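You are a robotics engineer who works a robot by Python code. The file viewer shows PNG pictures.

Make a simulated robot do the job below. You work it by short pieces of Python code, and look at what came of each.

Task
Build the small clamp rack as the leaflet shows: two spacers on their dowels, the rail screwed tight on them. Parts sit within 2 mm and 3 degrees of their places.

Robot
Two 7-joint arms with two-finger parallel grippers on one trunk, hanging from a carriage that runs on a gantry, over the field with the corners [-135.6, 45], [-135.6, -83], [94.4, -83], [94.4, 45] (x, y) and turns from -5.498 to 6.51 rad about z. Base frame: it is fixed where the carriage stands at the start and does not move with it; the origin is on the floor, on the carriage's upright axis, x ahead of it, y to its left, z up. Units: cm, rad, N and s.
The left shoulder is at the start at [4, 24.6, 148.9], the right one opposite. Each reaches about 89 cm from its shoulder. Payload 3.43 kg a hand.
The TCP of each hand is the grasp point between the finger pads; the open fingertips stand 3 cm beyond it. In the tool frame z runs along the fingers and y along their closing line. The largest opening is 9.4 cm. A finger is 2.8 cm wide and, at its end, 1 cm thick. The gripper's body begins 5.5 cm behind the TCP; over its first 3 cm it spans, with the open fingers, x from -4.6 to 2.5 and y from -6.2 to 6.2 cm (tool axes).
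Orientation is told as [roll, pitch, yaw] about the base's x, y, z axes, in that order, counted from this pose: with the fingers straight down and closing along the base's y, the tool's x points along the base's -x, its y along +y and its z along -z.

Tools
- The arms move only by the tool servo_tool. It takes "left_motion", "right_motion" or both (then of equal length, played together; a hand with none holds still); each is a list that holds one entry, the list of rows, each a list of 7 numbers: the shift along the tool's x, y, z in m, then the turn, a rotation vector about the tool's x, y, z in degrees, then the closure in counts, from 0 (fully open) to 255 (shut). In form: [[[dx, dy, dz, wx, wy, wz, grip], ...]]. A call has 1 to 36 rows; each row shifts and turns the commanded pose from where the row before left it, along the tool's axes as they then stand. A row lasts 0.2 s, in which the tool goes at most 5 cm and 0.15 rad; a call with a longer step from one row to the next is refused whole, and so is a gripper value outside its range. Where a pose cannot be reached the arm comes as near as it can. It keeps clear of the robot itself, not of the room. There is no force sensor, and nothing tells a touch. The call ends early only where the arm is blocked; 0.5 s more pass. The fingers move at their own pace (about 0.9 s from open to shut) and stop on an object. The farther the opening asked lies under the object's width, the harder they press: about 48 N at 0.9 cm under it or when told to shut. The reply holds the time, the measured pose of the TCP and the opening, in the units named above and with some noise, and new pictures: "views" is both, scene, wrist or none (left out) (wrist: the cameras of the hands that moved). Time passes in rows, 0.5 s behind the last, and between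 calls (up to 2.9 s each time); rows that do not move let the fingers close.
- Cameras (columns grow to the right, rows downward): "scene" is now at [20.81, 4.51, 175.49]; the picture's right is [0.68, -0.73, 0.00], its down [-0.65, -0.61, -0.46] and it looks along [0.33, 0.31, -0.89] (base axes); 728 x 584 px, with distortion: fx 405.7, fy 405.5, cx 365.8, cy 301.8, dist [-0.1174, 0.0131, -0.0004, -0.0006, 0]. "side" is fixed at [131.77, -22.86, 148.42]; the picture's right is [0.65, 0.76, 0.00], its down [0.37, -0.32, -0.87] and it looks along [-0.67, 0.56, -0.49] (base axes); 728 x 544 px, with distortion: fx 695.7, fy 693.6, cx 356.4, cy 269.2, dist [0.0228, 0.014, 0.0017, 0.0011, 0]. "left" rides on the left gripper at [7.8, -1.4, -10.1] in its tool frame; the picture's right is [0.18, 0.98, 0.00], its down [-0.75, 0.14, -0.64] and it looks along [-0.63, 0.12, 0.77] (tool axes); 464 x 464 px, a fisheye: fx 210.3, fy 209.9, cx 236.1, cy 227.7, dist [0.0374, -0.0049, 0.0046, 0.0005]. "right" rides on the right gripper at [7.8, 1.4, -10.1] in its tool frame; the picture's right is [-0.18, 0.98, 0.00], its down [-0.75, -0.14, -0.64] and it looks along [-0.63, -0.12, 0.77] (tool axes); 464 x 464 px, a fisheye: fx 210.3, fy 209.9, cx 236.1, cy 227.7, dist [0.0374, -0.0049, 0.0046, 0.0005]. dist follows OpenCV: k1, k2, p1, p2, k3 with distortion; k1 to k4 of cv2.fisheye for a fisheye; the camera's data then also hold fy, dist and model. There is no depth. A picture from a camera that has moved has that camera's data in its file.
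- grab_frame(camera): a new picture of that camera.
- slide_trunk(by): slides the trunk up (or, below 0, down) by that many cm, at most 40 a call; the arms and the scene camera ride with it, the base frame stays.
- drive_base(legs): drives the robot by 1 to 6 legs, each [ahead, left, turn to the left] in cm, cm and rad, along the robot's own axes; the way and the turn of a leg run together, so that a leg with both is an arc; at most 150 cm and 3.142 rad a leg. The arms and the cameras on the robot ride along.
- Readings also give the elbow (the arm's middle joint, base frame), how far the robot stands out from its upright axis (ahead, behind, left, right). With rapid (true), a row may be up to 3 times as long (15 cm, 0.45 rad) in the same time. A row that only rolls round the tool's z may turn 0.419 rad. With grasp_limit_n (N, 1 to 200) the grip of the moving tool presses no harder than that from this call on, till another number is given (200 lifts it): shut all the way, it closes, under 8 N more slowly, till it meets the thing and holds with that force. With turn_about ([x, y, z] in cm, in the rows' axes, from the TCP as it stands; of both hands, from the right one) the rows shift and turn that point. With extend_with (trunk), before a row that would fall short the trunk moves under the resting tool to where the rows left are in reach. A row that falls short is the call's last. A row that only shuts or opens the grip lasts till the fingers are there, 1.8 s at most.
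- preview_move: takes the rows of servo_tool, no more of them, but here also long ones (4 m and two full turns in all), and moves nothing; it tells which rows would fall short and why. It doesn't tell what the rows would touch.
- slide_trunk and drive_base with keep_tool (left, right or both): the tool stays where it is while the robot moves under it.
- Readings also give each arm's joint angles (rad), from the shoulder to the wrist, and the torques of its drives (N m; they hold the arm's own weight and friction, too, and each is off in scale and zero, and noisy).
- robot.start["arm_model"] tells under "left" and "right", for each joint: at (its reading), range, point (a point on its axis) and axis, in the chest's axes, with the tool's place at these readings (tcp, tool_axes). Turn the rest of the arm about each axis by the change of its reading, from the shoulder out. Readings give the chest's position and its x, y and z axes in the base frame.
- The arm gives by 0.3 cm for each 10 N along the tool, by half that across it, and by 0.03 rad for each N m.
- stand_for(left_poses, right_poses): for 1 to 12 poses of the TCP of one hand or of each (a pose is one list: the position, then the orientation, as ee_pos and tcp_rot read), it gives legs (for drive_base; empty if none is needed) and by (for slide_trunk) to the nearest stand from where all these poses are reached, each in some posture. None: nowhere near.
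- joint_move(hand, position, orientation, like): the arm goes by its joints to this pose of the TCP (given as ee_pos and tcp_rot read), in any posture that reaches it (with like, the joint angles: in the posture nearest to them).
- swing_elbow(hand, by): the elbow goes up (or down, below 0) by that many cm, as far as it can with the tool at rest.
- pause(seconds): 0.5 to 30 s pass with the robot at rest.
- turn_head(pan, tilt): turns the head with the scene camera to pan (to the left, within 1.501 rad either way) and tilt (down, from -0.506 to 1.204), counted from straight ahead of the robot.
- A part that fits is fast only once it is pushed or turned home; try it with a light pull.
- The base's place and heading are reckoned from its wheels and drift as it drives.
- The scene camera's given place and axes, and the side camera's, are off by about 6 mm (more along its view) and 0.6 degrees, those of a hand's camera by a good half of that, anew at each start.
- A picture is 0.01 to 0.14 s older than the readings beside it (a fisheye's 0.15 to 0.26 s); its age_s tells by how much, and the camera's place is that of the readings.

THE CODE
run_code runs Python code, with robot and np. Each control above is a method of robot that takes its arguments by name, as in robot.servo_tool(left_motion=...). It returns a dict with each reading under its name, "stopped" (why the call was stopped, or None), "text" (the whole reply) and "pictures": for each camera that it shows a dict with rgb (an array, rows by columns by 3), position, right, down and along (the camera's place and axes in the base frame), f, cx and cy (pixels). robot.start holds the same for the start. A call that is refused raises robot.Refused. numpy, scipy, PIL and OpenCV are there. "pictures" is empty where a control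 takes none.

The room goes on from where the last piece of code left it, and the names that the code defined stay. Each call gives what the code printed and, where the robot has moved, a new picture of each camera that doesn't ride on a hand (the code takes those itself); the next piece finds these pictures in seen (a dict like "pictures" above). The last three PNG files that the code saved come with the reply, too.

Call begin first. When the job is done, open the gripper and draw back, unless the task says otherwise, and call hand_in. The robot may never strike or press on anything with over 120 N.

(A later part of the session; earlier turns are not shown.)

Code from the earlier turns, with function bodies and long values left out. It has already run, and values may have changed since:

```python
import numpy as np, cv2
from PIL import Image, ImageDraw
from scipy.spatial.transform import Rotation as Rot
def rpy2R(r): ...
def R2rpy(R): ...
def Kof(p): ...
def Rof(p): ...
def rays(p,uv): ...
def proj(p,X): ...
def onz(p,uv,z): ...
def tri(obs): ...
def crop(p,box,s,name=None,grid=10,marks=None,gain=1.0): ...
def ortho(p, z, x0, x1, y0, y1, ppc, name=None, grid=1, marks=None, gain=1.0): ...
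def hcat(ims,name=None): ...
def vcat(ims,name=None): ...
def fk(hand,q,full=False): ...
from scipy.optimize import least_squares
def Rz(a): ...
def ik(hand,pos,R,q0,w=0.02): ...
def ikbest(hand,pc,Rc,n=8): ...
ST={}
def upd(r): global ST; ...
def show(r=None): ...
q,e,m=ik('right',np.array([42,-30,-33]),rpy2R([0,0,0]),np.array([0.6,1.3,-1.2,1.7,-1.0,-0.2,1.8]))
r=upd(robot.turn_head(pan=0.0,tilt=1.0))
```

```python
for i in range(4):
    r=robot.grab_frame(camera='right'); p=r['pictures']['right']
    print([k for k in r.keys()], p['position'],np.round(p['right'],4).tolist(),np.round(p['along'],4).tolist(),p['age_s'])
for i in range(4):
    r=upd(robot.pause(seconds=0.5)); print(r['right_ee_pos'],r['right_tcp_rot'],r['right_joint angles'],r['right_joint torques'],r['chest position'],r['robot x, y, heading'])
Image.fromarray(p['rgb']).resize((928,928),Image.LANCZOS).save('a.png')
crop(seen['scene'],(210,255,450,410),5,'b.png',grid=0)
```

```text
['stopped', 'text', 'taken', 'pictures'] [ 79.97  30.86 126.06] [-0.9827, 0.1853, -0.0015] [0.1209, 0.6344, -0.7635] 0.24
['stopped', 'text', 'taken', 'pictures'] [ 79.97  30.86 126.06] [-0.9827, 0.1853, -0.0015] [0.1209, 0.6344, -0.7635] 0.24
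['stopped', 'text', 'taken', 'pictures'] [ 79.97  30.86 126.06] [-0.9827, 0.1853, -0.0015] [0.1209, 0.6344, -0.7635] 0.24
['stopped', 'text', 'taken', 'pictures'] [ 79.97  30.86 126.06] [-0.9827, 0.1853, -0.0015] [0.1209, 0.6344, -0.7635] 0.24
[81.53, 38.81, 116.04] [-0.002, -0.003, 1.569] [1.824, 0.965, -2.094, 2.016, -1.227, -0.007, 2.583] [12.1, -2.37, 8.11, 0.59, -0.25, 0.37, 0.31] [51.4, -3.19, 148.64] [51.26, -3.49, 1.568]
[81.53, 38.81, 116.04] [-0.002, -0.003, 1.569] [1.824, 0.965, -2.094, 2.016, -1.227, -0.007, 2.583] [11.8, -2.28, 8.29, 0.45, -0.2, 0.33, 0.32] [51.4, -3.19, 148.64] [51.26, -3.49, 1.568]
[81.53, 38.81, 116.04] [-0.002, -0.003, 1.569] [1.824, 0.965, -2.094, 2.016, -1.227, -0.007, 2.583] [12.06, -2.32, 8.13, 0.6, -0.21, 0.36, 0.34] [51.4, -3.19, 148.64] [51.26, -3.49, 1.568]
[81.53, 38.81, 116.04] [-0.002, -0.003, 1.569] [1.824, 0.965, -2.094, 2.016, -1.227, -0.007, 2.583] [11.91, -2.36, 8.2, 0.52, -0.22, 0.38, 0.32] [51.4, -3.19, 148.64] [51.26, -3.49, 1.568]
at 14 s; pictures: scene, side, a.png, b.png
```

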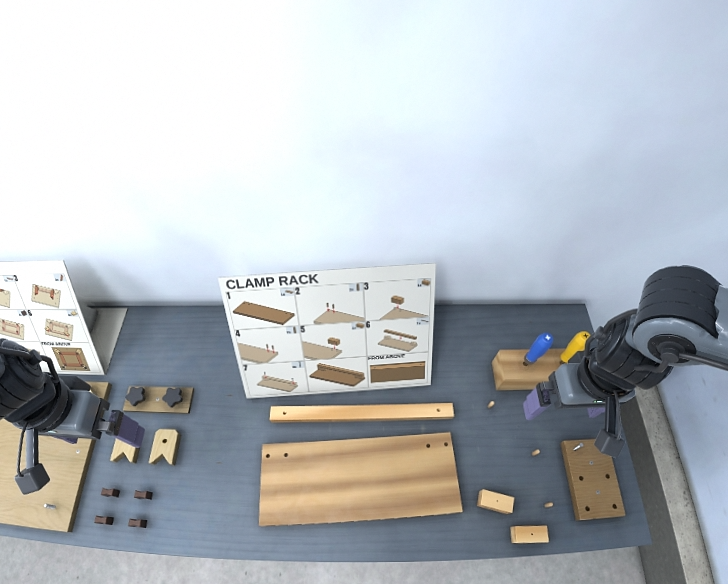

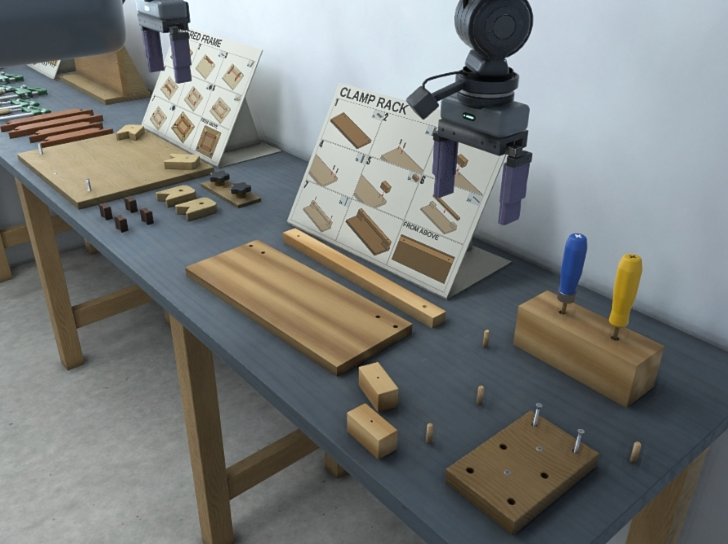

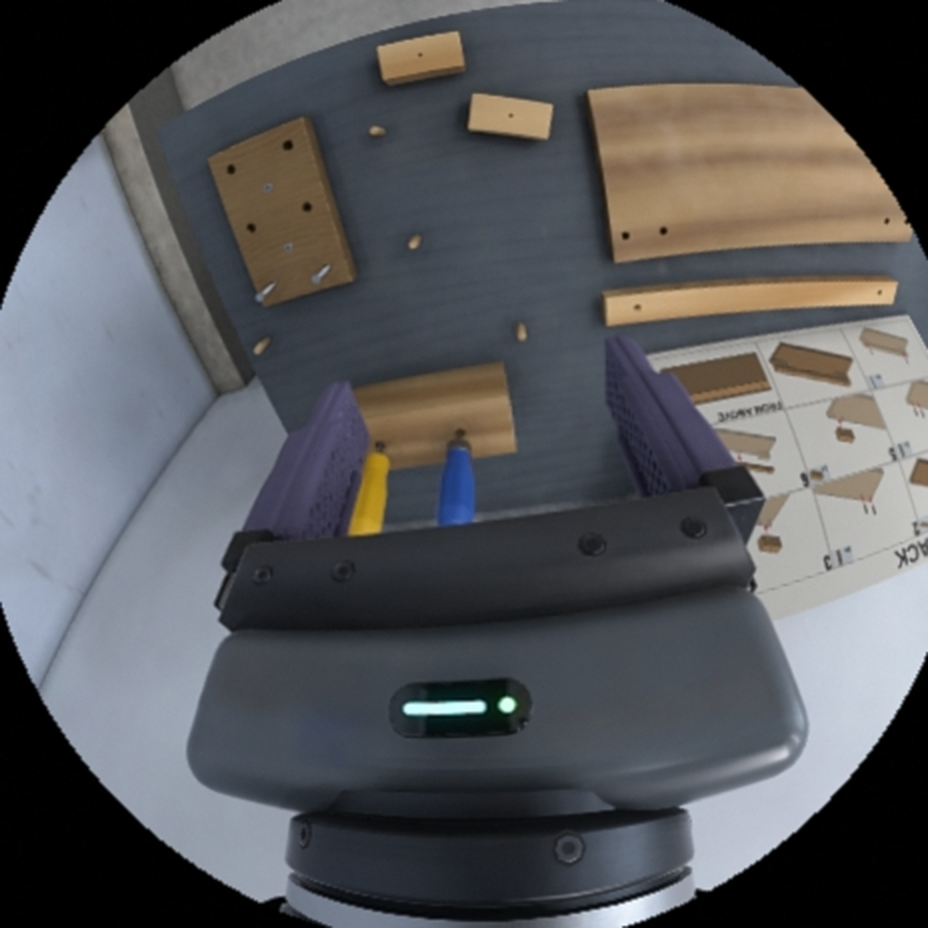

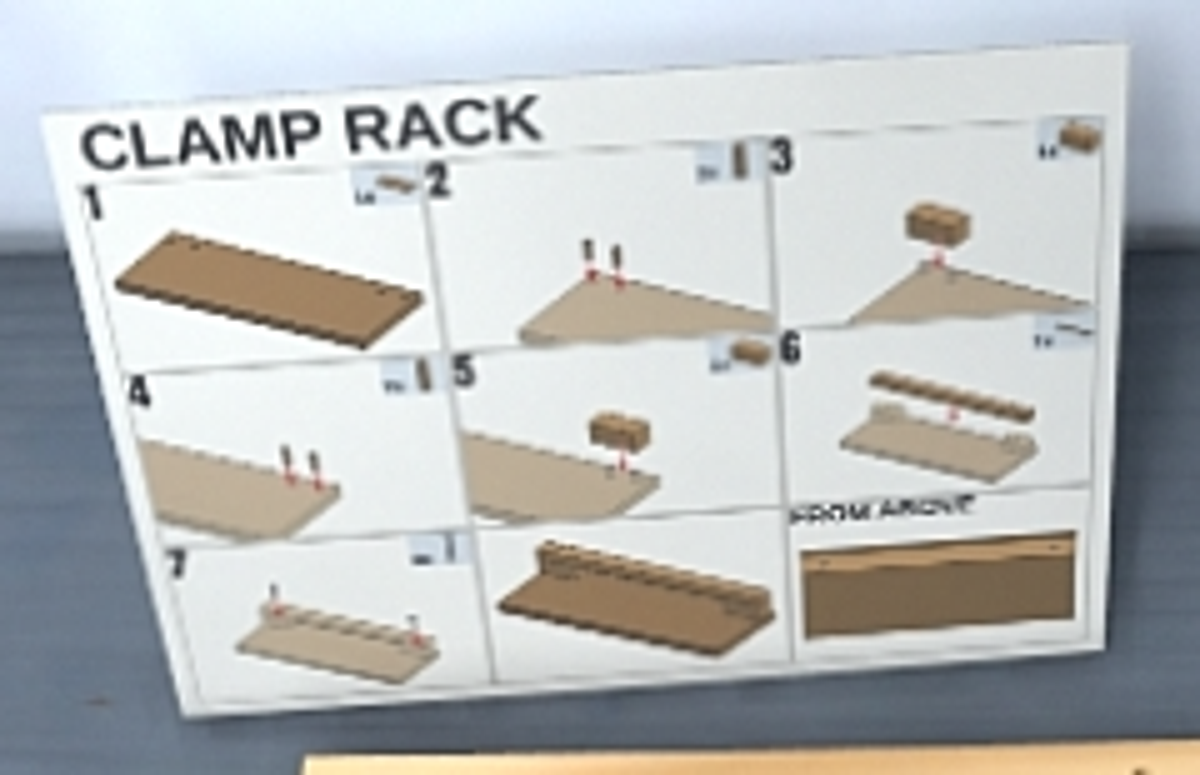

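```python
GR={'left':0,'right':0}
CMD={}
def meas(h): return np.array(ST[h+'_ee_pos'],float), rpy2R(ST[h+'_tcp_rot'])
def mkrows(p0,Ra,p1,Rb,grip,step=3.0,rstep=0.12,nmin=1):
    rv=Rot.from_matrix(Ra.T@Rb).as_rotvec(); d=np.asarray(p1,float)-p0
    n=max(nmin,int(np.ceil(np.linalg.norm(d)/step-1e-9)),int(np.ceil(np.linalg.norm(rv)/rstep-1e-9)))
    rows=[]; R=Ra.copy(); dR=Rot.from_rotvec(rv/n).as_matrix()
    for i in range(n):
        rows.append([float(x) for x in R.T@d/n/100]+[float(x) for x in np.degrees(rv/n)]+[int(grip)]); R=R@dR
    return rows
def play(h,rows,**kw):
    r=None
    for i in range(0,len(rows),36):
        r=upd(robot.servo_tool(**{h+'_motion':[rows[i:i+36]]},views='none',**kw))
        if r['stopped']: print('STOPPED',r['stopped']); break
    return r
def move(h,pos=None,rpy=None,R=None,step=3.0,rstep=0.12,v=True,**kw):
    p0,Ra=meas(h)
    p1=p0 if pos is None else np.array(pos,float)
    Rb=R if R is not None else (Ra if rpy is None else rpy2R(rpy))
    r=play(h,mkrows(p0,Ra,p1,Rb,GR[h],step,rstep),**kw)
    p,Rm=meas(h)
    if v: print(h,'at',p,ST[h+'_tcp_rot'],'err',p-p1,np.round(Rot.from_matrix(Rm@Rb.T).as_rotvec(),4),'q',ST[h+'_joint angles'],'w',ST[h+'_grip_width'])
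    return r
r=move('right',[70,38,112],[0,0,np.pi/2]); print(r['text'])
r=move('right',[70,38,112],[0,0,np.pi/2])
r=move('right',[70,38,112],[0,0,np.pi/2])
```

```text
right at [ 69.78  38.16 112.05] [-0.003, -0.003, 1.569] err [-0.22  0.16  0.05] [ 0.003 -0.003 -0.002] q [1.662, 0.653, -2.028, 1.981, -1.175, -0.093, 2.866] w 9.4
clock: 15.6
left_ee_pos: [12.65, 33.68, 119.66]
left_tcp_rot: [-0.001, -0.001, 1.57]
left_grip_width: 9.41
left_joint angles: [-0.668, 2.061, 0.344, 2.168, -1.047, 0.108, 2.442]
left_joint torques: [13.34, 8.82, 5.88, -1.9, 0.02, -0.02, 0.03]
left_elbow: [-2.48, 13.66, 160.19]
right_ee_pos: [69.78, 38.16, 112.05]
right_tcp_rot: [-0.003, -0.003, 1.569]
right_grip_width: 9.4
right_joint angles: [1.662, 0.653, -2.028, 1.981, -1.175, -0.093, 2.866]
right_joint torques: [13.58, -0.43, 8.27, 0.97, -0.13, 0.37, 0.31]
right_elbow: [94.43, 29.53, 149.93]
right joints allow a turn about the tool's z of: [0.175, -5.934]
trunk travel left (down, up): [-71.8, 6.3]
robot x, y, heading: [51.27, -3.5, 1.568]
stands out: [47.2, 9.4, 62.4, 50.7]
chest position: [51.42, -2.96, 148.77]
chest axes: [[0.0012, 1.0, 0.0], [-1.0, 0.0012, -0.0001], [-0.0001, 0.0, 1.0]]
head pan, tilt: [0.0, 1.002]
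right at [ 70.15  37.84 111.87] [-0.002, 0.004, 1.57] err [ 0.15 -0.16 -0.13] [-0.004 -0.002 -0.001] q [1.66, 0.663, -2.03, 1.983, -1.175, -0.089, 2.857] w 9.4
right at [ 70.01  37.88 112.17] [0.007, -0.002, 1.57] err [ 0.01 -0.12  0.17] [ 0.002  0.007 -0.001] q [1.66, 0.668, -2.026, 1.988, -1.168, -0.094, 2.855] w 9.4
at 17 s; pictures: scene, side
```

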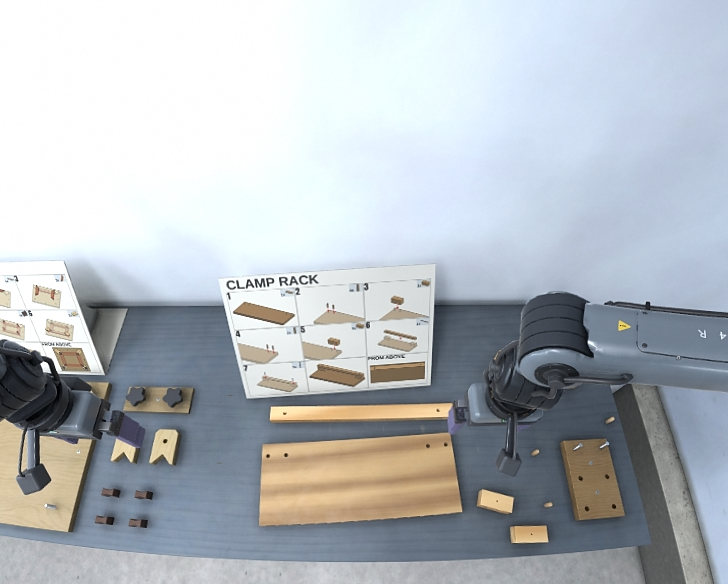

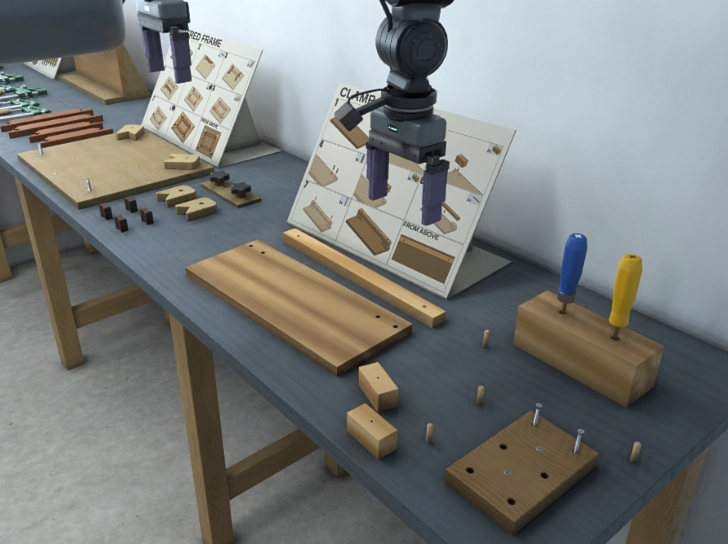

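```python
def rd(h='right'): return np.r_[ST[h+'_ee_pos'],ST[h+'_tcp_rot']]
for i in range(3):
    upd(robot.pause(seconds=1.0)); print('pause',rd(),ST['chest position'])
for i in range(3):
    play('right',[[0,0,0,0,0,0,0]]); print('zero',rd(),ST['chest position'])
for d in [(0.001,0,0)]*4+[(-0.001,0,0)]*4:
    play('right',[list(d)+[0,0,0,0]]); print(d,rd(),ST['chest position'])
for d in [(0,0.001,0)]*3+[(0,-0.001,0)]*3:
    play('right',[list(d)+[0,0,0,0]]); print(d,rd(),ST['chest position'])
```

```text
pause [ 70.02   37.89  112.18    0.007  -0.002   1.568] [51.41, -2.96, 148.77]
pause [ 70.01   37.89  112.18    0.007  -0.002   1.568] [51.41, -2.96, 148.77]
pause [ 70.01   37.89  112.18    0.007  -0.002   1.568] [51.41, -2.96, 148.77]
zero [ 70.01   37.89  112.18    0.007  -0.002   1.568] [51.41, -2.96, 148.77]
zero [ 70.01   37.89  112.18    0.007  -0.002   1.568] [51.41, -2.96, 148.77]
zero [ 70.01   37.89  112.18    0.007  -0.002   1.568] [51.41, -2.96, 148.77]
(0.001, 0, 0) [ 69.99   37.88  111.9     0.007  -0.002   1.568] [51.41, -2.97, 148.77]
(0.001, 0, 0) [ 69.99   37.88  111.89    0.007  -0.002   1.568] [51.41, -2.96, 148.77]
(0.001, 0, 0) [ 69.99   37.7   112.06    0.007  -0.002   1.568] [51.42, -2.97, 148.77]
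(0.001, 0, 0) [ 70.07   37.62  112.07    0.007  -0.002   1.568] [51.41, -2.97, 148.77]
(-0.001, 0, 0) [ 70.11   37.88  112.07    0.007   0.      1.568] [51.41, -2.96, 148.77]
(-0.001, 0, 0) [ 70.15   37.9   112.19    0.007  -0.002   1.568] [51.41, -2.96, 148.77]
(-0.001, 0, 0) [ 70.     38.03  111.93    0.007  -0.002   1.568] [51.41, -2.96, 148.77]
(-0.001, 0, 0) [ 69.98   37.97  112.      0.007  -0.002   1.568] [51.41, -2.96, 148.77]
(0, 0.001, 0) [ 69.89   38.15  112.09    0.007  -0.002   1.568] [51.41, -2.96, 148.77]
(0, 0.001, 0) [ 69.78   38.16  112.01    0.007  -0.002   1.568] [51.41, -2.96, 148.77]
(0, 0.001, 0) [ 69.72   38.01  112.09    0.007  -0.002   1.57 ] [51.56, -3.18, 148.0]
(0, -0.001, 0) [ 69.89   38.13  111.98    0.007  -0.002   1.568] [51.44, -3.14, 148.22]
(0, -0.001, 0) [ 69.94   38.06  112.23    0.007  -0.002   1.568] [51.45, -3.14, 148.22]
(0, -0.001, 0) [ 69.96   37.99  112.14    0.007  -0.002   1.568] [51.45, -3.14, 148.22]
at 28 s; pictures: scene, side
```

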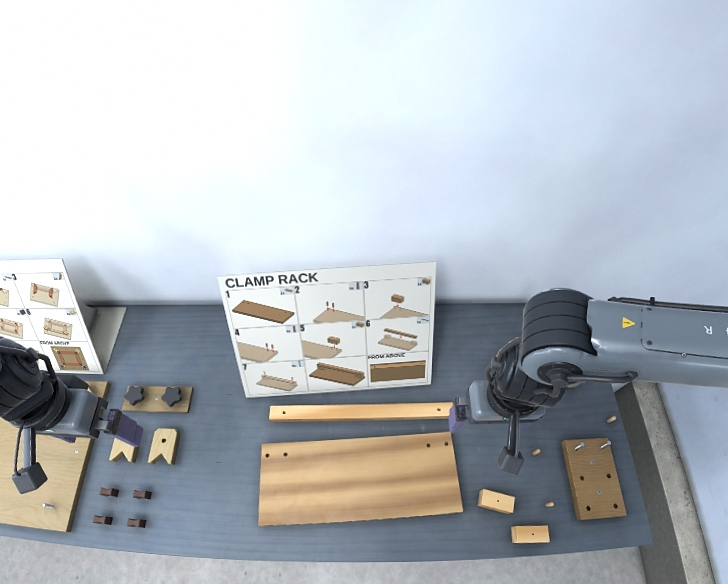

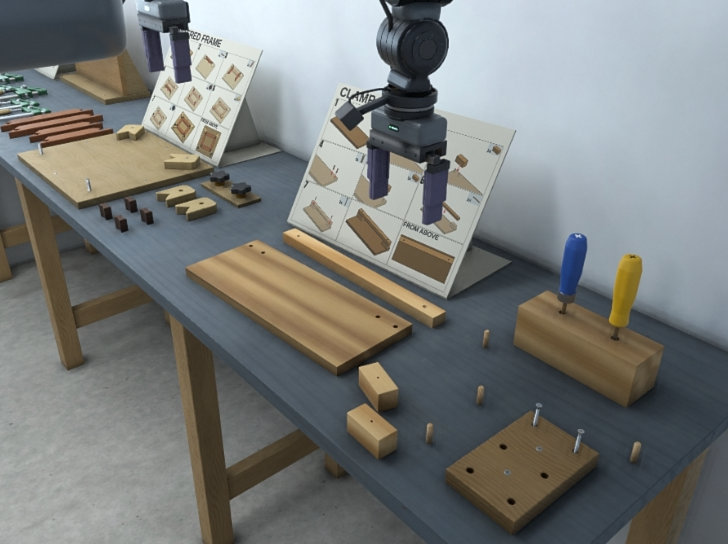

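```python
def jmove(h,pos,rpy,like=None):
    like=like if like is not None else ST[h+'_joint angles']
    r=upd(robot.joint_move(hand=h,position=[float(x) for x in pos],orientation=[float(x) for x in rpy],like=[float(x) for x in like]))
    CMD[h]=(np.array(pos,float),rpy2R(rpy)); return r
def applyrows(h,rows):
    p,R=CMD[h]
    for w in rows:
        p=p+R@np.array(w[:3])*100; R=R@Rot.from_rotvec(np.radians(w[3:6])).as_matrix()
    CMD[h]=(p,R)
def play(h,rows,**kw):
    r=None
    for i in range(0,len(rows),36):
        r=upd(robot.servo_tool(**{h+'_motion':[rows[i:i+36]]},views='none',**kw))
        applyrows(h,rows[i:i+36])
        if r['stopped']:
            print('STOPPED',r['stopped']); CMD[h]=meas(h); raise RuntimeError('stopped: '+str(r['stopped']))
    return r
def rep(h):
    p,Rm=meas(h); p1,Rb=CMD[h]
    print(h[0],'cmd',p1,'err',p-p1,np.round(Rot.from_matrix(Rm@Rb.T).as_rotvec(),4),'q',ST[h+'_joint angles'],'w',ST[h+'_grip_width'],'cz',ST['chest position'][2])
def move(h,pos=None,rpy=None,R=None,step=3.0,rstep=0.12,v=True,**kw):
    p0,Ra=CMD[h]
    p1=p0 if pos is None else np.array(pos,float)
    Rb=R if R is not None else (Ra if rpy is None else rpy2R(rpy))
    r=play(h,mkrows(p0,Ra,p1,Rb,GR[h],step,rstep),**kw)
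    if v: rep(h)
    return r
def snap(h,wait=0.5,n=1):
    if wait: upd(robot.pause(seconds=wait))
    p=dict(robot.grab_frame(camera=h)['pictures'][h])
    if h in('left','right'):
        p['meas']=meas(h); p['cmd']=CMD.get(h); p['q']=np.array(ST[h+'_joint angles']); p['chest']=np.array(ST['chest position']); p['tq']=np.array(ST[h+'_joint torques']); p['w']=ST[h+'_grip_width']; p['hand']=h
    return p
q=list(ST['right_joint angles']); q[6]-=1.57
jmove('right',[78,33,108],[0,0,np.pi],q); rep('right')
V=[snap('right')]
poses=[([72,36,100],[0,0,np.pi]),([66,34,96],[0,0,np.pi]),([66,36,100],[0,0.25,np.pi]),([80,30,100],[0,0,np.pi-0.7]),([78,34,100],[0,0,np.pi/2+0.2]),([90,34,102],[0.2,0,np.pi/2+0.3]),([88,30,102],[0,0,np.pi])]
for p_,o in poses:
    move('right',p_,o); V.append(snap('right'))
vcat([hcat([Image.fromarray(v['rgb']) for v in V[:4]]),hcat([Image.fromarray(v['rgb']) for v in V[4:8]])],'a.png')
```

```text
r cmd [ 78.  33. 108.] err [ 0.06  0.09 -0.16] [-0.003  0.001  0.003] q [1.628, 0.923, -2.131, 2.108, -1.103, -0.22, 1.119] w 9.4 cz 148.24
r cmd [ 72.  36. 100.] err [-0.14  0.01  0.09] [-0.    -0.003 -0.001] q [1.415, 0.649, -2.114, 1.822, -0.974, -0.269, 1.124] w 9.4 cz 148.88
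r cmd [66. 34. 96.] err [0.04 0.12 0.27] [ 0.002 -0.002 -0.003] q [1.312, 0.478, -2.11, 1.742, -0.951, -0.332, 1.222] w 9.4 cz 148.87
r cmd [ 66.  36. 100.] err [-0.09 -0.01  0.14] [ 0.004 -0.    -0.001] q [1.391, 0.288, -2.103, 1.665, -1.258, -0.272, 1.421] w 9.4 cz 149.05
r cmd [ 80.  30. 100.] err [-0.02  0.05 -0.14] [ 0.002 -0.003  0.   ] q [1.363, 0.962, -2.103, 2.005, -0.96, -0.389, 1.653] w 9.4 cz 148.56
r cmd [ 78.  34. 100.] err [ 0.08 -0.14 -0.04] [ 0.    -0.    -0.002] q [1.292, 0.878, -1.969, 1.878, -1.023, -0.346, 2.309] w 9.4 cz 148.92
r cmd [ 90.  34. 102.] err [-0.16  0.04  0.  ] [ 0.001 -0.001  0.   ] q [1.342, 1.197, -1.97, 1.763, -0.934, 0.002, 1.787] w 9.4 cz 148.98
r cmd [ 88.  30. 102.] err [ 0.06 -0.02 -0.04] [-0.003  0.002 -0.005] q [1.454, 1.182, -2.152, 1.993, -0.942, -0.304, 0.724] w 9.4 cz 148.77
at 45 s; pictures: scene, side, a.png
```

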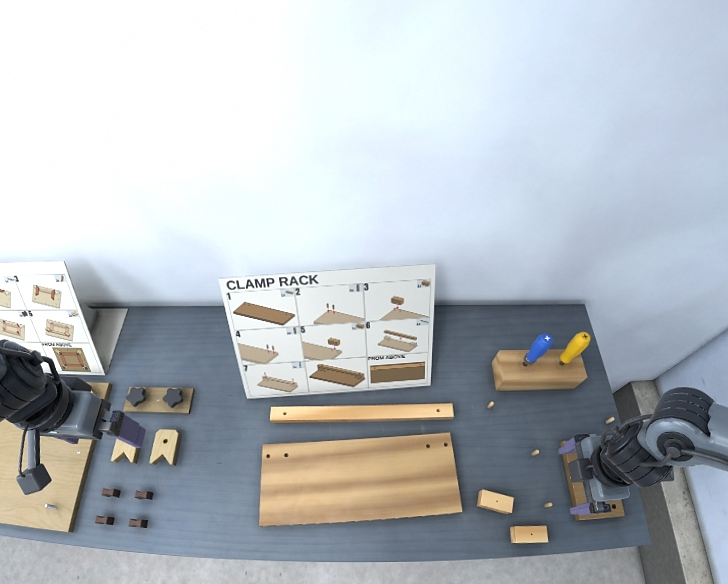

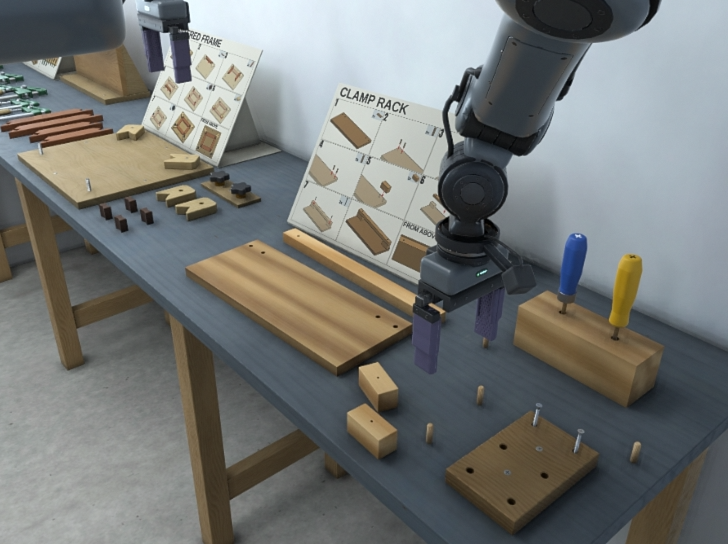

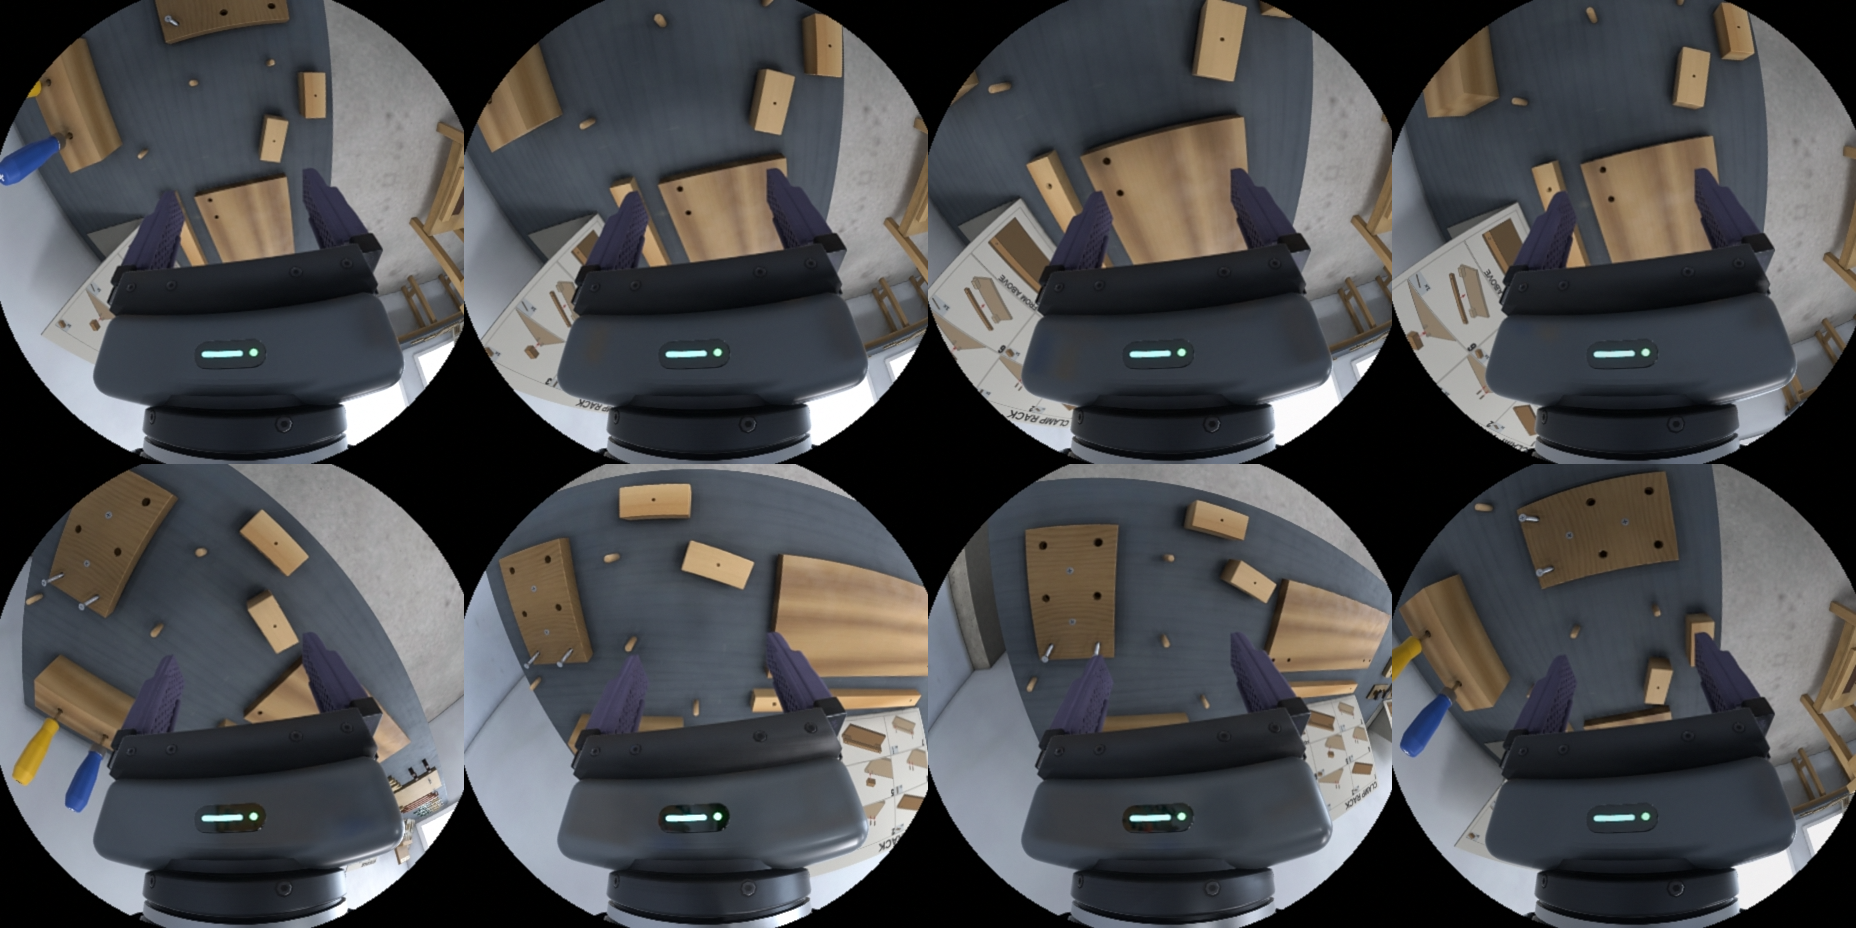

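```python
poses=[([86,30,100],[0,0,np.pi+0.8]),([86,28,99],[0,0,1.5*np.pi]),([74,28,97],[0,0,1.5*np.pi]),([76,28,100],[-0.25,0,1.5*np.pi]),([78,30,100],[0,0,1.5*np.pi+0.8]),([74,33,98],[0,0,2*np.pi]),([84,32,102],[0,0.3,2*np.pi]),([97,33,100],[0,0,2*np.pi])]
for p_,o in poses:
    move('right',p_,o); V.append(snap('right'))
vcat([hcat([Image.fromarray(v['rgb']) for v in V[8:12]]),hcat([Image.fromarray(v['rgb']) for v in V[12:16]])],'a.png')
```

```text
r cmd [ 86.  30. 100.] err [-0.02 -0.08  0.03] [ 0.001  0.    -0.   ] q [1.363, 1.107, -2.128, 1.953, -0.892, -0.346, -0.047] w 9.4 cz 149.31
r cmd [86. 28. 99.] err [-0.    0.1   0.16] [ 0.002 -0.001 -0.   ] q [1.347, 1.122, -2.162, 1.979, -0.85, -0.38, -0.831] w 9.4 cz 149.23
r cmd [74. 28. 97.] err [ 0.13 -0.28  0.05] [-0.001 -0.002 -0.   ] q [1.241, 0.785, -2.093, 1.96, -0.925, -0.487, -0.494] w 9.4 cz 149.26
r cmd [ 76.  28. 100.] err [-0.03 -0.13  0.1 ] [0.003 0.001 0.002] q [1.264, 1.059, -2.068, 2.039, -0.716, -0.288, -0.784] w 9.4 cz 149.26
r cmd [ 78.  30. 100.] err [ 0.07  0.01 -0.05] [-0.003 -0.004 -0.   ] q [1.395, 0.874, -2.176, 1.99, -0.916, -0.386, -1.354] w 9.4 cz 149.24
r cmd [74. 33. 98.] err [ 0.13 -0.01  0.01] [-0.003  0.002  0.002] q [1.382, 0.696, -2.192, 1.854, -0.88, -0.326, -2.059] w 9.4 cz 149.25
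r cmd [ 84.  32. 102.] err [-0.07  0.14  0.07] [0.002 0.002 0.002] q [1.433, 1.19, -2.164, 1.909, -0.712, -0.024, -2.532] w 9.4 cz 149.27
r cmd [ 97.  33. 100.] err [ 0.2  -0.24 -0.07] [0.001 0.001 0.002] q [1.389, 1.236, -2.128, 1.717, -0.853, -0.154, -2.705] w 9.4 cz 149.61
at 61 s; pictures: scene, side, a.png
```

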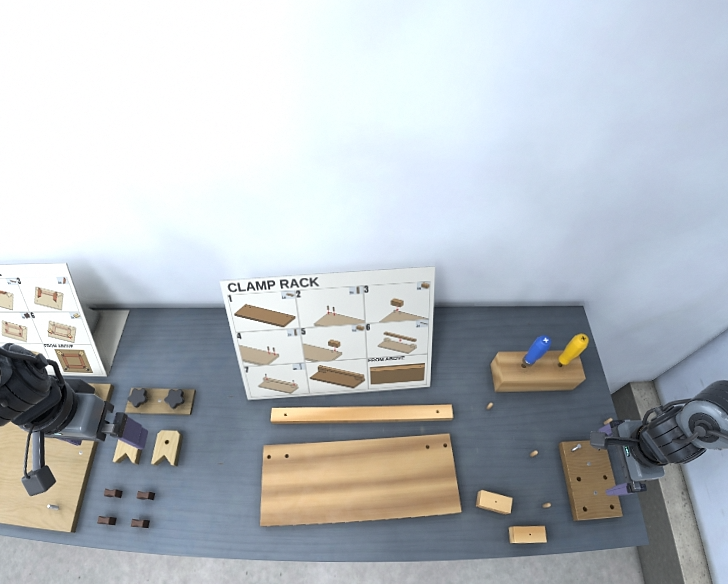

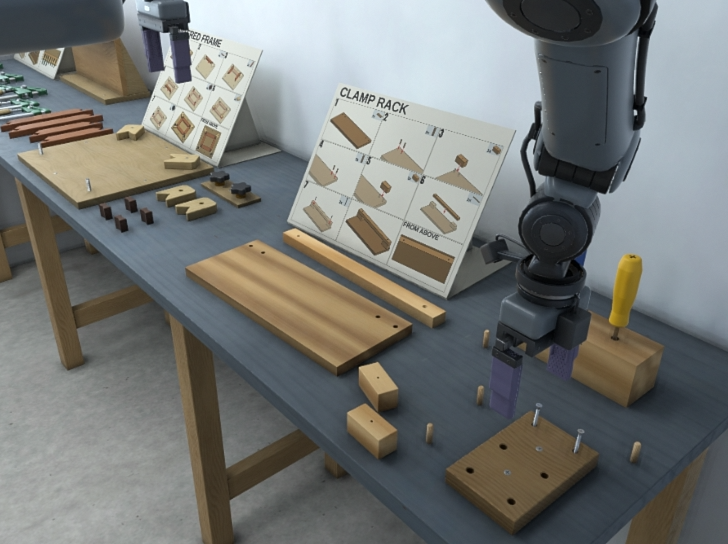

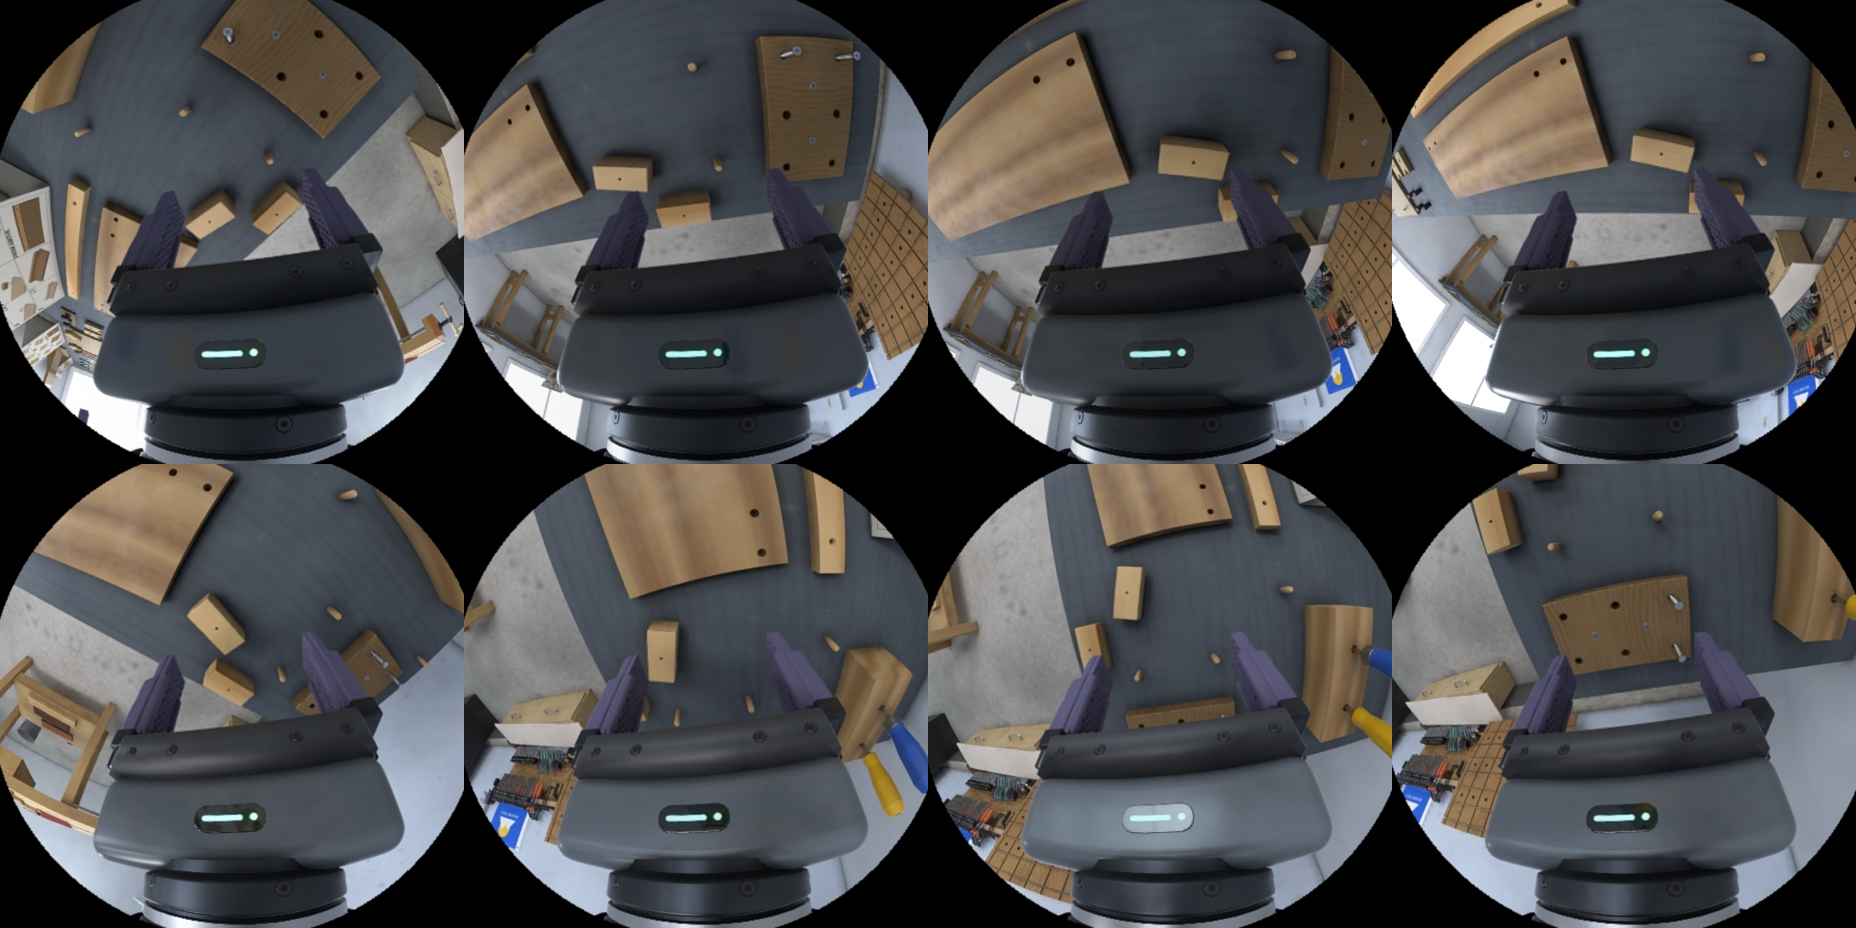

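```python
from scipy import ndimage as ndi
def blob(p,uv,r=7,frac=0.35,up=4):
    g=(p['rgb'] if isinstance(p,dict) else p).astype(np.float32)[...,:2].mean(2)
    u,v=uv
    for it in range(2):
        n=2*r*up+1
        xs=(np.arange(n)/up-r+u).astype(np.float32); ys=(np.arange(n)/up-r+v).astype(np.float32)
        X,Y=np.meshgrid(xs,ys); w=cv2.remap(g,X,Y,cv2.INTER_CUBIC)
        rr=np.hypot(X-u,Y-v)
        bg=np.median(w[(rr>r*0.8)&(rr<=r)]); inner=np.where(rr<r*0.55,w,1e9); mn=inner.min()
        m=(w<bg-frac*(bg-mn))&(rr<r)
        lab,_=ndi.label(m); k=lab.ravel()[inner.argmin()]
        if k==0: return None
        m=ndi.binary_fill_holes(lab==k)
        u,v=X[m].mean(),Y[m].mean()
    return np.array([u,v],float),m.sum()/up**2,bg-mn
raw={0:dict(BR1=(209,200),BR2=(215,216),SP1=(274,140),SP2=(316,95),H3=(224,12)),
1:dict(BR1=(680,188),BR2=(688,212),SP1=(774,103),SP2=(829,45)),
2:dict(BR1=(1106,161),BR2=(1120,192),SP1=(1222,39)),
3:dict(BR1=(1602,169),BR2=(1611,199),SP1=(1694,76),SP2=(1740,26)),
4:dict(H1=(146,502),H3=(117,551),H4=(78,528),SP2=(275,543),SP1=(276,623),BR1=(259,713)),
5:dict(SP2=(653,499),SP1=(718,565),H1=(550,560),H2=(512,570),H3=(558,607),H4=(525,613)),
6:dict(H1=(1098,541),H2=(1043,545),H3=(1097,595),H4=(1045,598),SP2=(1222,520),SP1=(1255,583),BR1=(1288,660)),
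7:dict(H2=(1649,490),H1=(1658,544),H3=(1603,554),H4=(1590,502),SP1=(1659,687)),
8:dict(H4=(318,33),H3=(281,76),H2=(358,75),SP2=(277,208),SP1=(213,215),BR1=(111,219),BR2=(112,233)),
9:dict(BR1=(527,107),BR2=(510,122),SP1=(621,179),SP2=(686,214),H3=(787,115),H4=(836,114),H1=(786,167),H2=(832,162)),
10:dict(BR1=(1070,62),BR2=(1036,79),SP1=(1193,162),H3=(1351,117),H1=(1342,150)),
11:dict(BR1=(1563,61),BR2=(1536,73),SP1=(1661,154),H3=(1831,125),H1=(1826,162)),
12:dict(BR1=(207,487),BR2=(172,472),SP1=(216,628),SP2=(229,689)),
13:dict(BR1=(761,552),BR2=(754,512),SP1=(661,658)),
14:dict(BR1=(1210,511),BR2=(1202,486),SP1=(1127,592),SP2=(1089,650)),
15:dict(H3=(1614,604),H4=(1625,652),H1=(1564,614),H2=(1578,660),SP2=(1491,521))}
OBS=[]
for i,d in raw.items():
    for k,uv in d.items():
        b=blob(V[i],(uv[0]%464,uv[1]%464),r=5 if k[0]=='S' else 8)
        OBS.append((i,k,b[0]))
# nominal mount from reported data
def mount_of(p):
    t,R=p['meas']; return R.T@(np.array(p['position'])-t), Rof(p)@R
mt=np.array([mount_of(v)[0] for v in V]); mr=np.array([mount_of(v)[1] for v in V])
print(mt.mean(0),mt.std(0)); print(mr.mean(0),mr.std(0).max())
u,s_,vt=np.linalg.svd(mr.mean(0)); NOM={'right':(mt.mean(0),u@vt)}
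def camfrom(p,t,R,mount):
    c=dict(p); c['position']=t+R@mount[0]; M=mount[1]@R.T; c['right'],c['down'],c['along']=M; return c
names=sorted({o[1] for o in OBS})
X0=np.array([tri([(V[i],uv) for i,k,uv in OBS if k==n])[0] for n in names])
def BA(src,sp=0.1,sr=0.003,spx=0.25):
    def unpack(x):
        mo=(NOM['right'][0]+x[:3],Rot.from_rotvec(x[3:6]).as_matrix()@NOM['right'][1])
        X=x[6:6+3*len(names)].reshape(-1,3); D=x[6+3*len(names):].reshape(-1,6); return mo,X,D
    def f(x):
        mo,X,D=unpack(x); C=[]
        for v,d in zip(V[:16],D):
            t,R=v[src]; C.append(camfrom(v,t+d[:3],Rot.from_rotvec(d[3:]).as_matrix()@R,mo))
        res=[(proj(C[i],X[names.index(k)])[0]-uv)/spx for i,k,uv in OBS]
        return np.r_[np.ravel(res),(D[:,:3]/sp).ravel(),(D[:,3:]/sr).ravel(),x[:3]/0.5,x[3:6]/0.01]
    s=least_squares(f,np.r_[np.zeros(6),X0.ravel(),np.zeros(16*6)],loss='soft_l1',f_scale=2)
    mo,X,D=unpack(s.x); r=s.fun[:2*len(OBS)]*spx
    cov=np.linalg.inv(s.jac.T@s.jac)
    print(src,'cost',s.cost,'px rms',r.std(),'mount',s.x[:6],'sd',np.sqrt(np.diag(cov))[:6]); print('D rms',np.sqrt((D**2).mean(0))*[1,1,1,100,100,100])
    return mo,X,D,r
for src in('cmd','meas'):
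    mo,X,D,r=BA(src)
    for n,x in zip(names,X): print(n,x)
    print(D*[1,1,1,100,100,100])
```

```text
[  7.788   1.486 -10.075] [0.101 0.071 0.094]
[[-0.185  0.983  0.   ]
 [-0.754 -0.141 -0.642]
 [-0.631 -0.119  0.767]] 0.0014736592447258518
cmd cost 726.7216494075387 px rms 2.536161078004313 mount [ 0.216 -0.316 -0.162  0.002 -0.005 -0.002] sd [0.053 0.054 0.241 0.002 0.003 0.003]
D rms [0.068 0.073 0.1   0.247 0.187 0.15 ]
BR1 [67.675 39.647 87.466]
BR2 [63.907 39.419 87.468]
H1 [95.36  25.526 87.6  ]
H2 [101.303  25.521  87.761]
H3 [95.293 31.514 87.787]
H4 [101.319  31.531  87.711]
SP1 [76.587 27.922 88.692]
SP2 [82.561 21.482 88.632]
[[ 0.027 -0.071 -0.045 -0.052 -0.008  0.168]
 [-0.099  0.043  0.05   0.172  0.249  0.182]
 [-0.013  0.021  0.206  0.048 -0.01   0.025]
 [ 0.006  0.065  0.042  0.093 -0.014 -0.067]
 [ 0.047 -0.015  0.03   0.099 -0.191  0.16 ]
 [-0.045 -0.105 -0.104  0.025  0.034  0.114]
 [-0.045  0.031 -0.078  0.02  -0.148 -0.095]
 [ 0.032 -0.076 -0.015 -0.07  -0.056 -0.147]
 [-0.203  0.171  0.174 -0.741 -0.401  0.004]
 [ 0.082  0.075 -0.081  0.407  0.378  0.033]
 [ 0.002 -0.07   0.141 -0.423 -0.337 -0.214]
 [ 0.065 -0.006  0.019  0.127  0.063 -0.32 ]
 [ 0.025  0.032 -0.08  -0.006 -0.099 -0.032]
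 [ 0.009 -0.04  -0.127  0.004 -0.017 -0.158]
 [ 0.003  0.058  0.048  0.063  0.044  0.132]
 [ 0.047 -0.095 -0.107 -0.042  0.034  0.182]]
meas cost 727.5290209643597 px rms 2.542742558091793 mount [ 0.26  -0.28  -0.122  0.003 -0.003 -0.003] sd [0.053 0.054 0.251 0.002 0.003 0.003]
D rms [0.078 0.078 0.093 0.227 0.181 0.2  ]
BR1 [67.735 39.671 87.462]
BR2 [63.966 39.45  87.472]
H1 [95.324 25.503 87.657]
H2 [101.242  25.485  87.815]
H3 [95.276 31.468 87.845]
H4 [101.272  31.468  87.775]
SP1 [76.629 27.931 88.731]
SP2 [82.574 21.504 88.696]
[[ 0.026 -0.073  0.108 -0.022  0.039  0.073]
 [ 0.013  0.017 -0.018  0.144  0.117  0.23 ]
 [-0.031 -0.07  -0.014 -0.063  0.045  0.09 ]
 [ 0.115  0.031 -0.011  0.017 -0.14   0.014]
 [ 0.008 -0.056  0.135  0.112  0.022  0.103]
 [-0.068  0.061 -0.05   0.165 -0.018 -0.053]
 [ 0.05   0.001 -0.075  0.019 -0.126 -0.128]
 [-0.029 -0.04   0.005 -0.013 -0.057  0.287]
 [-0.21   0.193  0.139 -0.802 -0.453 -0.057]
 [ 0.121 -0.058 -0.228  0.268  0.374  0.139]
 [-0.061  0.146  0.117 -0.176 -0.253 -0.252]
 [-0.033 -0.096 -0.057 -0.023  0.169 -0.582]
 [ 0.011  0.028  0.011  0.063  0.032  0.116]
 [ 0.013  0.011 -0.093  0.045 -0.014 -0.141]
 [ 0.093 -0.065  0.049 -0.085 -0.063  0.046]
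 [-0.05   0.029 -0.032  0.028  0.161  0.008]]
at 61 s; pictures: none, as the robot has not moved
```

```python
rr=r.reshape(-1,2)
for o,e in zip(OBS,rr):
    if np.hypot(*e)>0.6: print(o,e)
OBS=[o for o,e in zip(OBS,rr) if np.hypot(*e)<1.2]
X0=X
for src in('meas','cmd'):
    mo,X,D,r=BA(src)
    for n,x in zip(names,X): print(n,x)
print(D*[1,1,1,100,100,100])
```

```text
(6, 'BR1', array([360.338, 195.641])) [-15.15    0.498]
(8, 'H3', array([280.851,  76.236])) [ 0.997 -0.362]
(8, 'H2', array([358.719,  75.329])) [-0.538 -0.479]
(8, 'SP2', array([280.618, 205.375])) [-3.147  6.841]
(8, 'SP1', array([217.955, 210.941])) [-7.453  9.018]
(8, 'BR1', array([115.408, 219.192])) [ 0.623 -0.218]
(10, 'H3', array([423.061, 116.53 ])) [-0.88  -0.177]
(10, 'H1', array([409.337, 148.131])) [ 3.29  15.146]
(11, 'H1', array([437.93 , 156.847])) [-10.956  16.092]
meas cost 14.929836124559287 px rms 0.059892367777639455 mount [ 0.212 -0.2   -0.092  0.002 -0.001 -0.001] sd [0.051 0.05  0.244 0.002 0.003 0.003]
D rms [0.048 0.052 0.077 0.071 0.065 0.134]
BR1 [67.721 39.671 87.384]
BR2 [63.939 39.441 87.397]
H1 [95.277 25.508 87.78 ]
H2 [101.238  25.507  87.81 ]
H3 [95.284 31.492 87.786]
H4 [101.247  31.479  87.816]
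SP1 [76.63  27.944 88.76 ]
SP2 [82.551 21.538 88.755]
cmd cost 15.728177990320036 px rms 0.06403112169059905 mount [ 0.174 -0.237 -0.156  0.001 -0.003  0.001] sd [0.051 0.051 0.239 0.002 0.003 0.003]
D rms [0.04  0.064 0.076 0.064 0.095 0.098]
BR1 [67.652 39.649 87.391]
BR2 [63.867 39.411 87.395]
H1 [95.315 25.538 87.75 ]
H2 [101.301  25.552  87.782]
H3 [95.302 31.544 87.754]
H4 [101.294  31.549  87.778]
SP1 [76.59  27.937 88.744]
SP2 [82.543 21.52  88.716]
[[-0.015 -0.056 -0.048 -0.135 -0.086  0.155]
 [-0.104  0.054  0.054  0.105  0.182  0.082]
 [ 0.005  0.026  0.194  0.052 -0.001  0.104]
 [-0.001  0.07   0.076  0.06  -0.04  -0.065]
 [ 0.034  0.026  0.03  -0.008 -0.256  0.078]
 [-0.024 -0.086 -0.121 -0.013  0.083  0.066]
 [-0.051  0.031 -0.013  0.064  0.005 -0.02 ]
 [ 0.021 -0.048  0.038 -0.071 -0.018 -0.213]
 [-0.02   0.02  -0.045  0.025  0.027  0.048]
 [ 0.013  0.127 -0.053  0.04  -0.015 -0.019]
 [ 0.018 -0.108  0.066 -0.085 -0.083 -0.202]
 [ 0.089  0.021  0.03   0.051 -0.063 -0.03 ]
 [ 0.013  0.021 -0.06  -0.062 -0.13  -0.065]
 [-0.008 -0.062 -0.089 -0.044 -0.007  0.003]
 [-0.005  0.046  0.034  0.027  0.016  0.023]
 [ 0.029 -0.089 -0.061 -0.048  0.013  0.05 ]]
at 61 s; pictures: none, as the robot has not moved
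```

```python
MO={'right':(NOM['right'][0]+np.array([0.19,-0.22,-0.12]),Rot.from_rotvec([0.0015,-0.002,0]).as_matrix()@NOM['right'][1])}
print(MO)
VC=[camfrom(v,v['cmd'][0]+d[:3],Rot.from_rotvec(d[3:]).as_matrix()@v['cmd'][1],mo) for v,d in zip(V,D)]
PTS=dict(zip(names,X))
def toolcam(p,h='right'): return camfrom(p,np.zeros(3),np.eye(3),MO[h])
tc=toolcam(V[13])
fp=[(x,y,3.0) for x in(-1.4,1.4) for y in(-5.7,-4.7,4.7,5.7)]
mean=np.median(np.array([v['rgb'] for v in V]),0)
tc['rgb']=V[13]['rgb']
a=crop(V[2],(130,170,210,260),8,marks=proj(tc,fp),gain=1.6)
b=crop(V[2],(285,150,365,240),8,marks=proj(tc,fp),gain=1.6)
hcat([a,b],'a.png')
a=crop(V[15],(130,170,210,260),8,marks=proj(tc,fp),gain=1.6)
b=crop(V[14],(285,150,365,240),8,marks=proj(tc,fp),gain=1.6)
hcat([a,b],'b.png')
```

```text
{'right': (array([  7.978,   1.266, -10.195]), array([[-0.183,  0.983, -0.001],
       [-0.753, -0.141, -0.643],
       [-0.632, -0.117,  0.766]]))}
at 61 s; pictures: a.png, b.png
```

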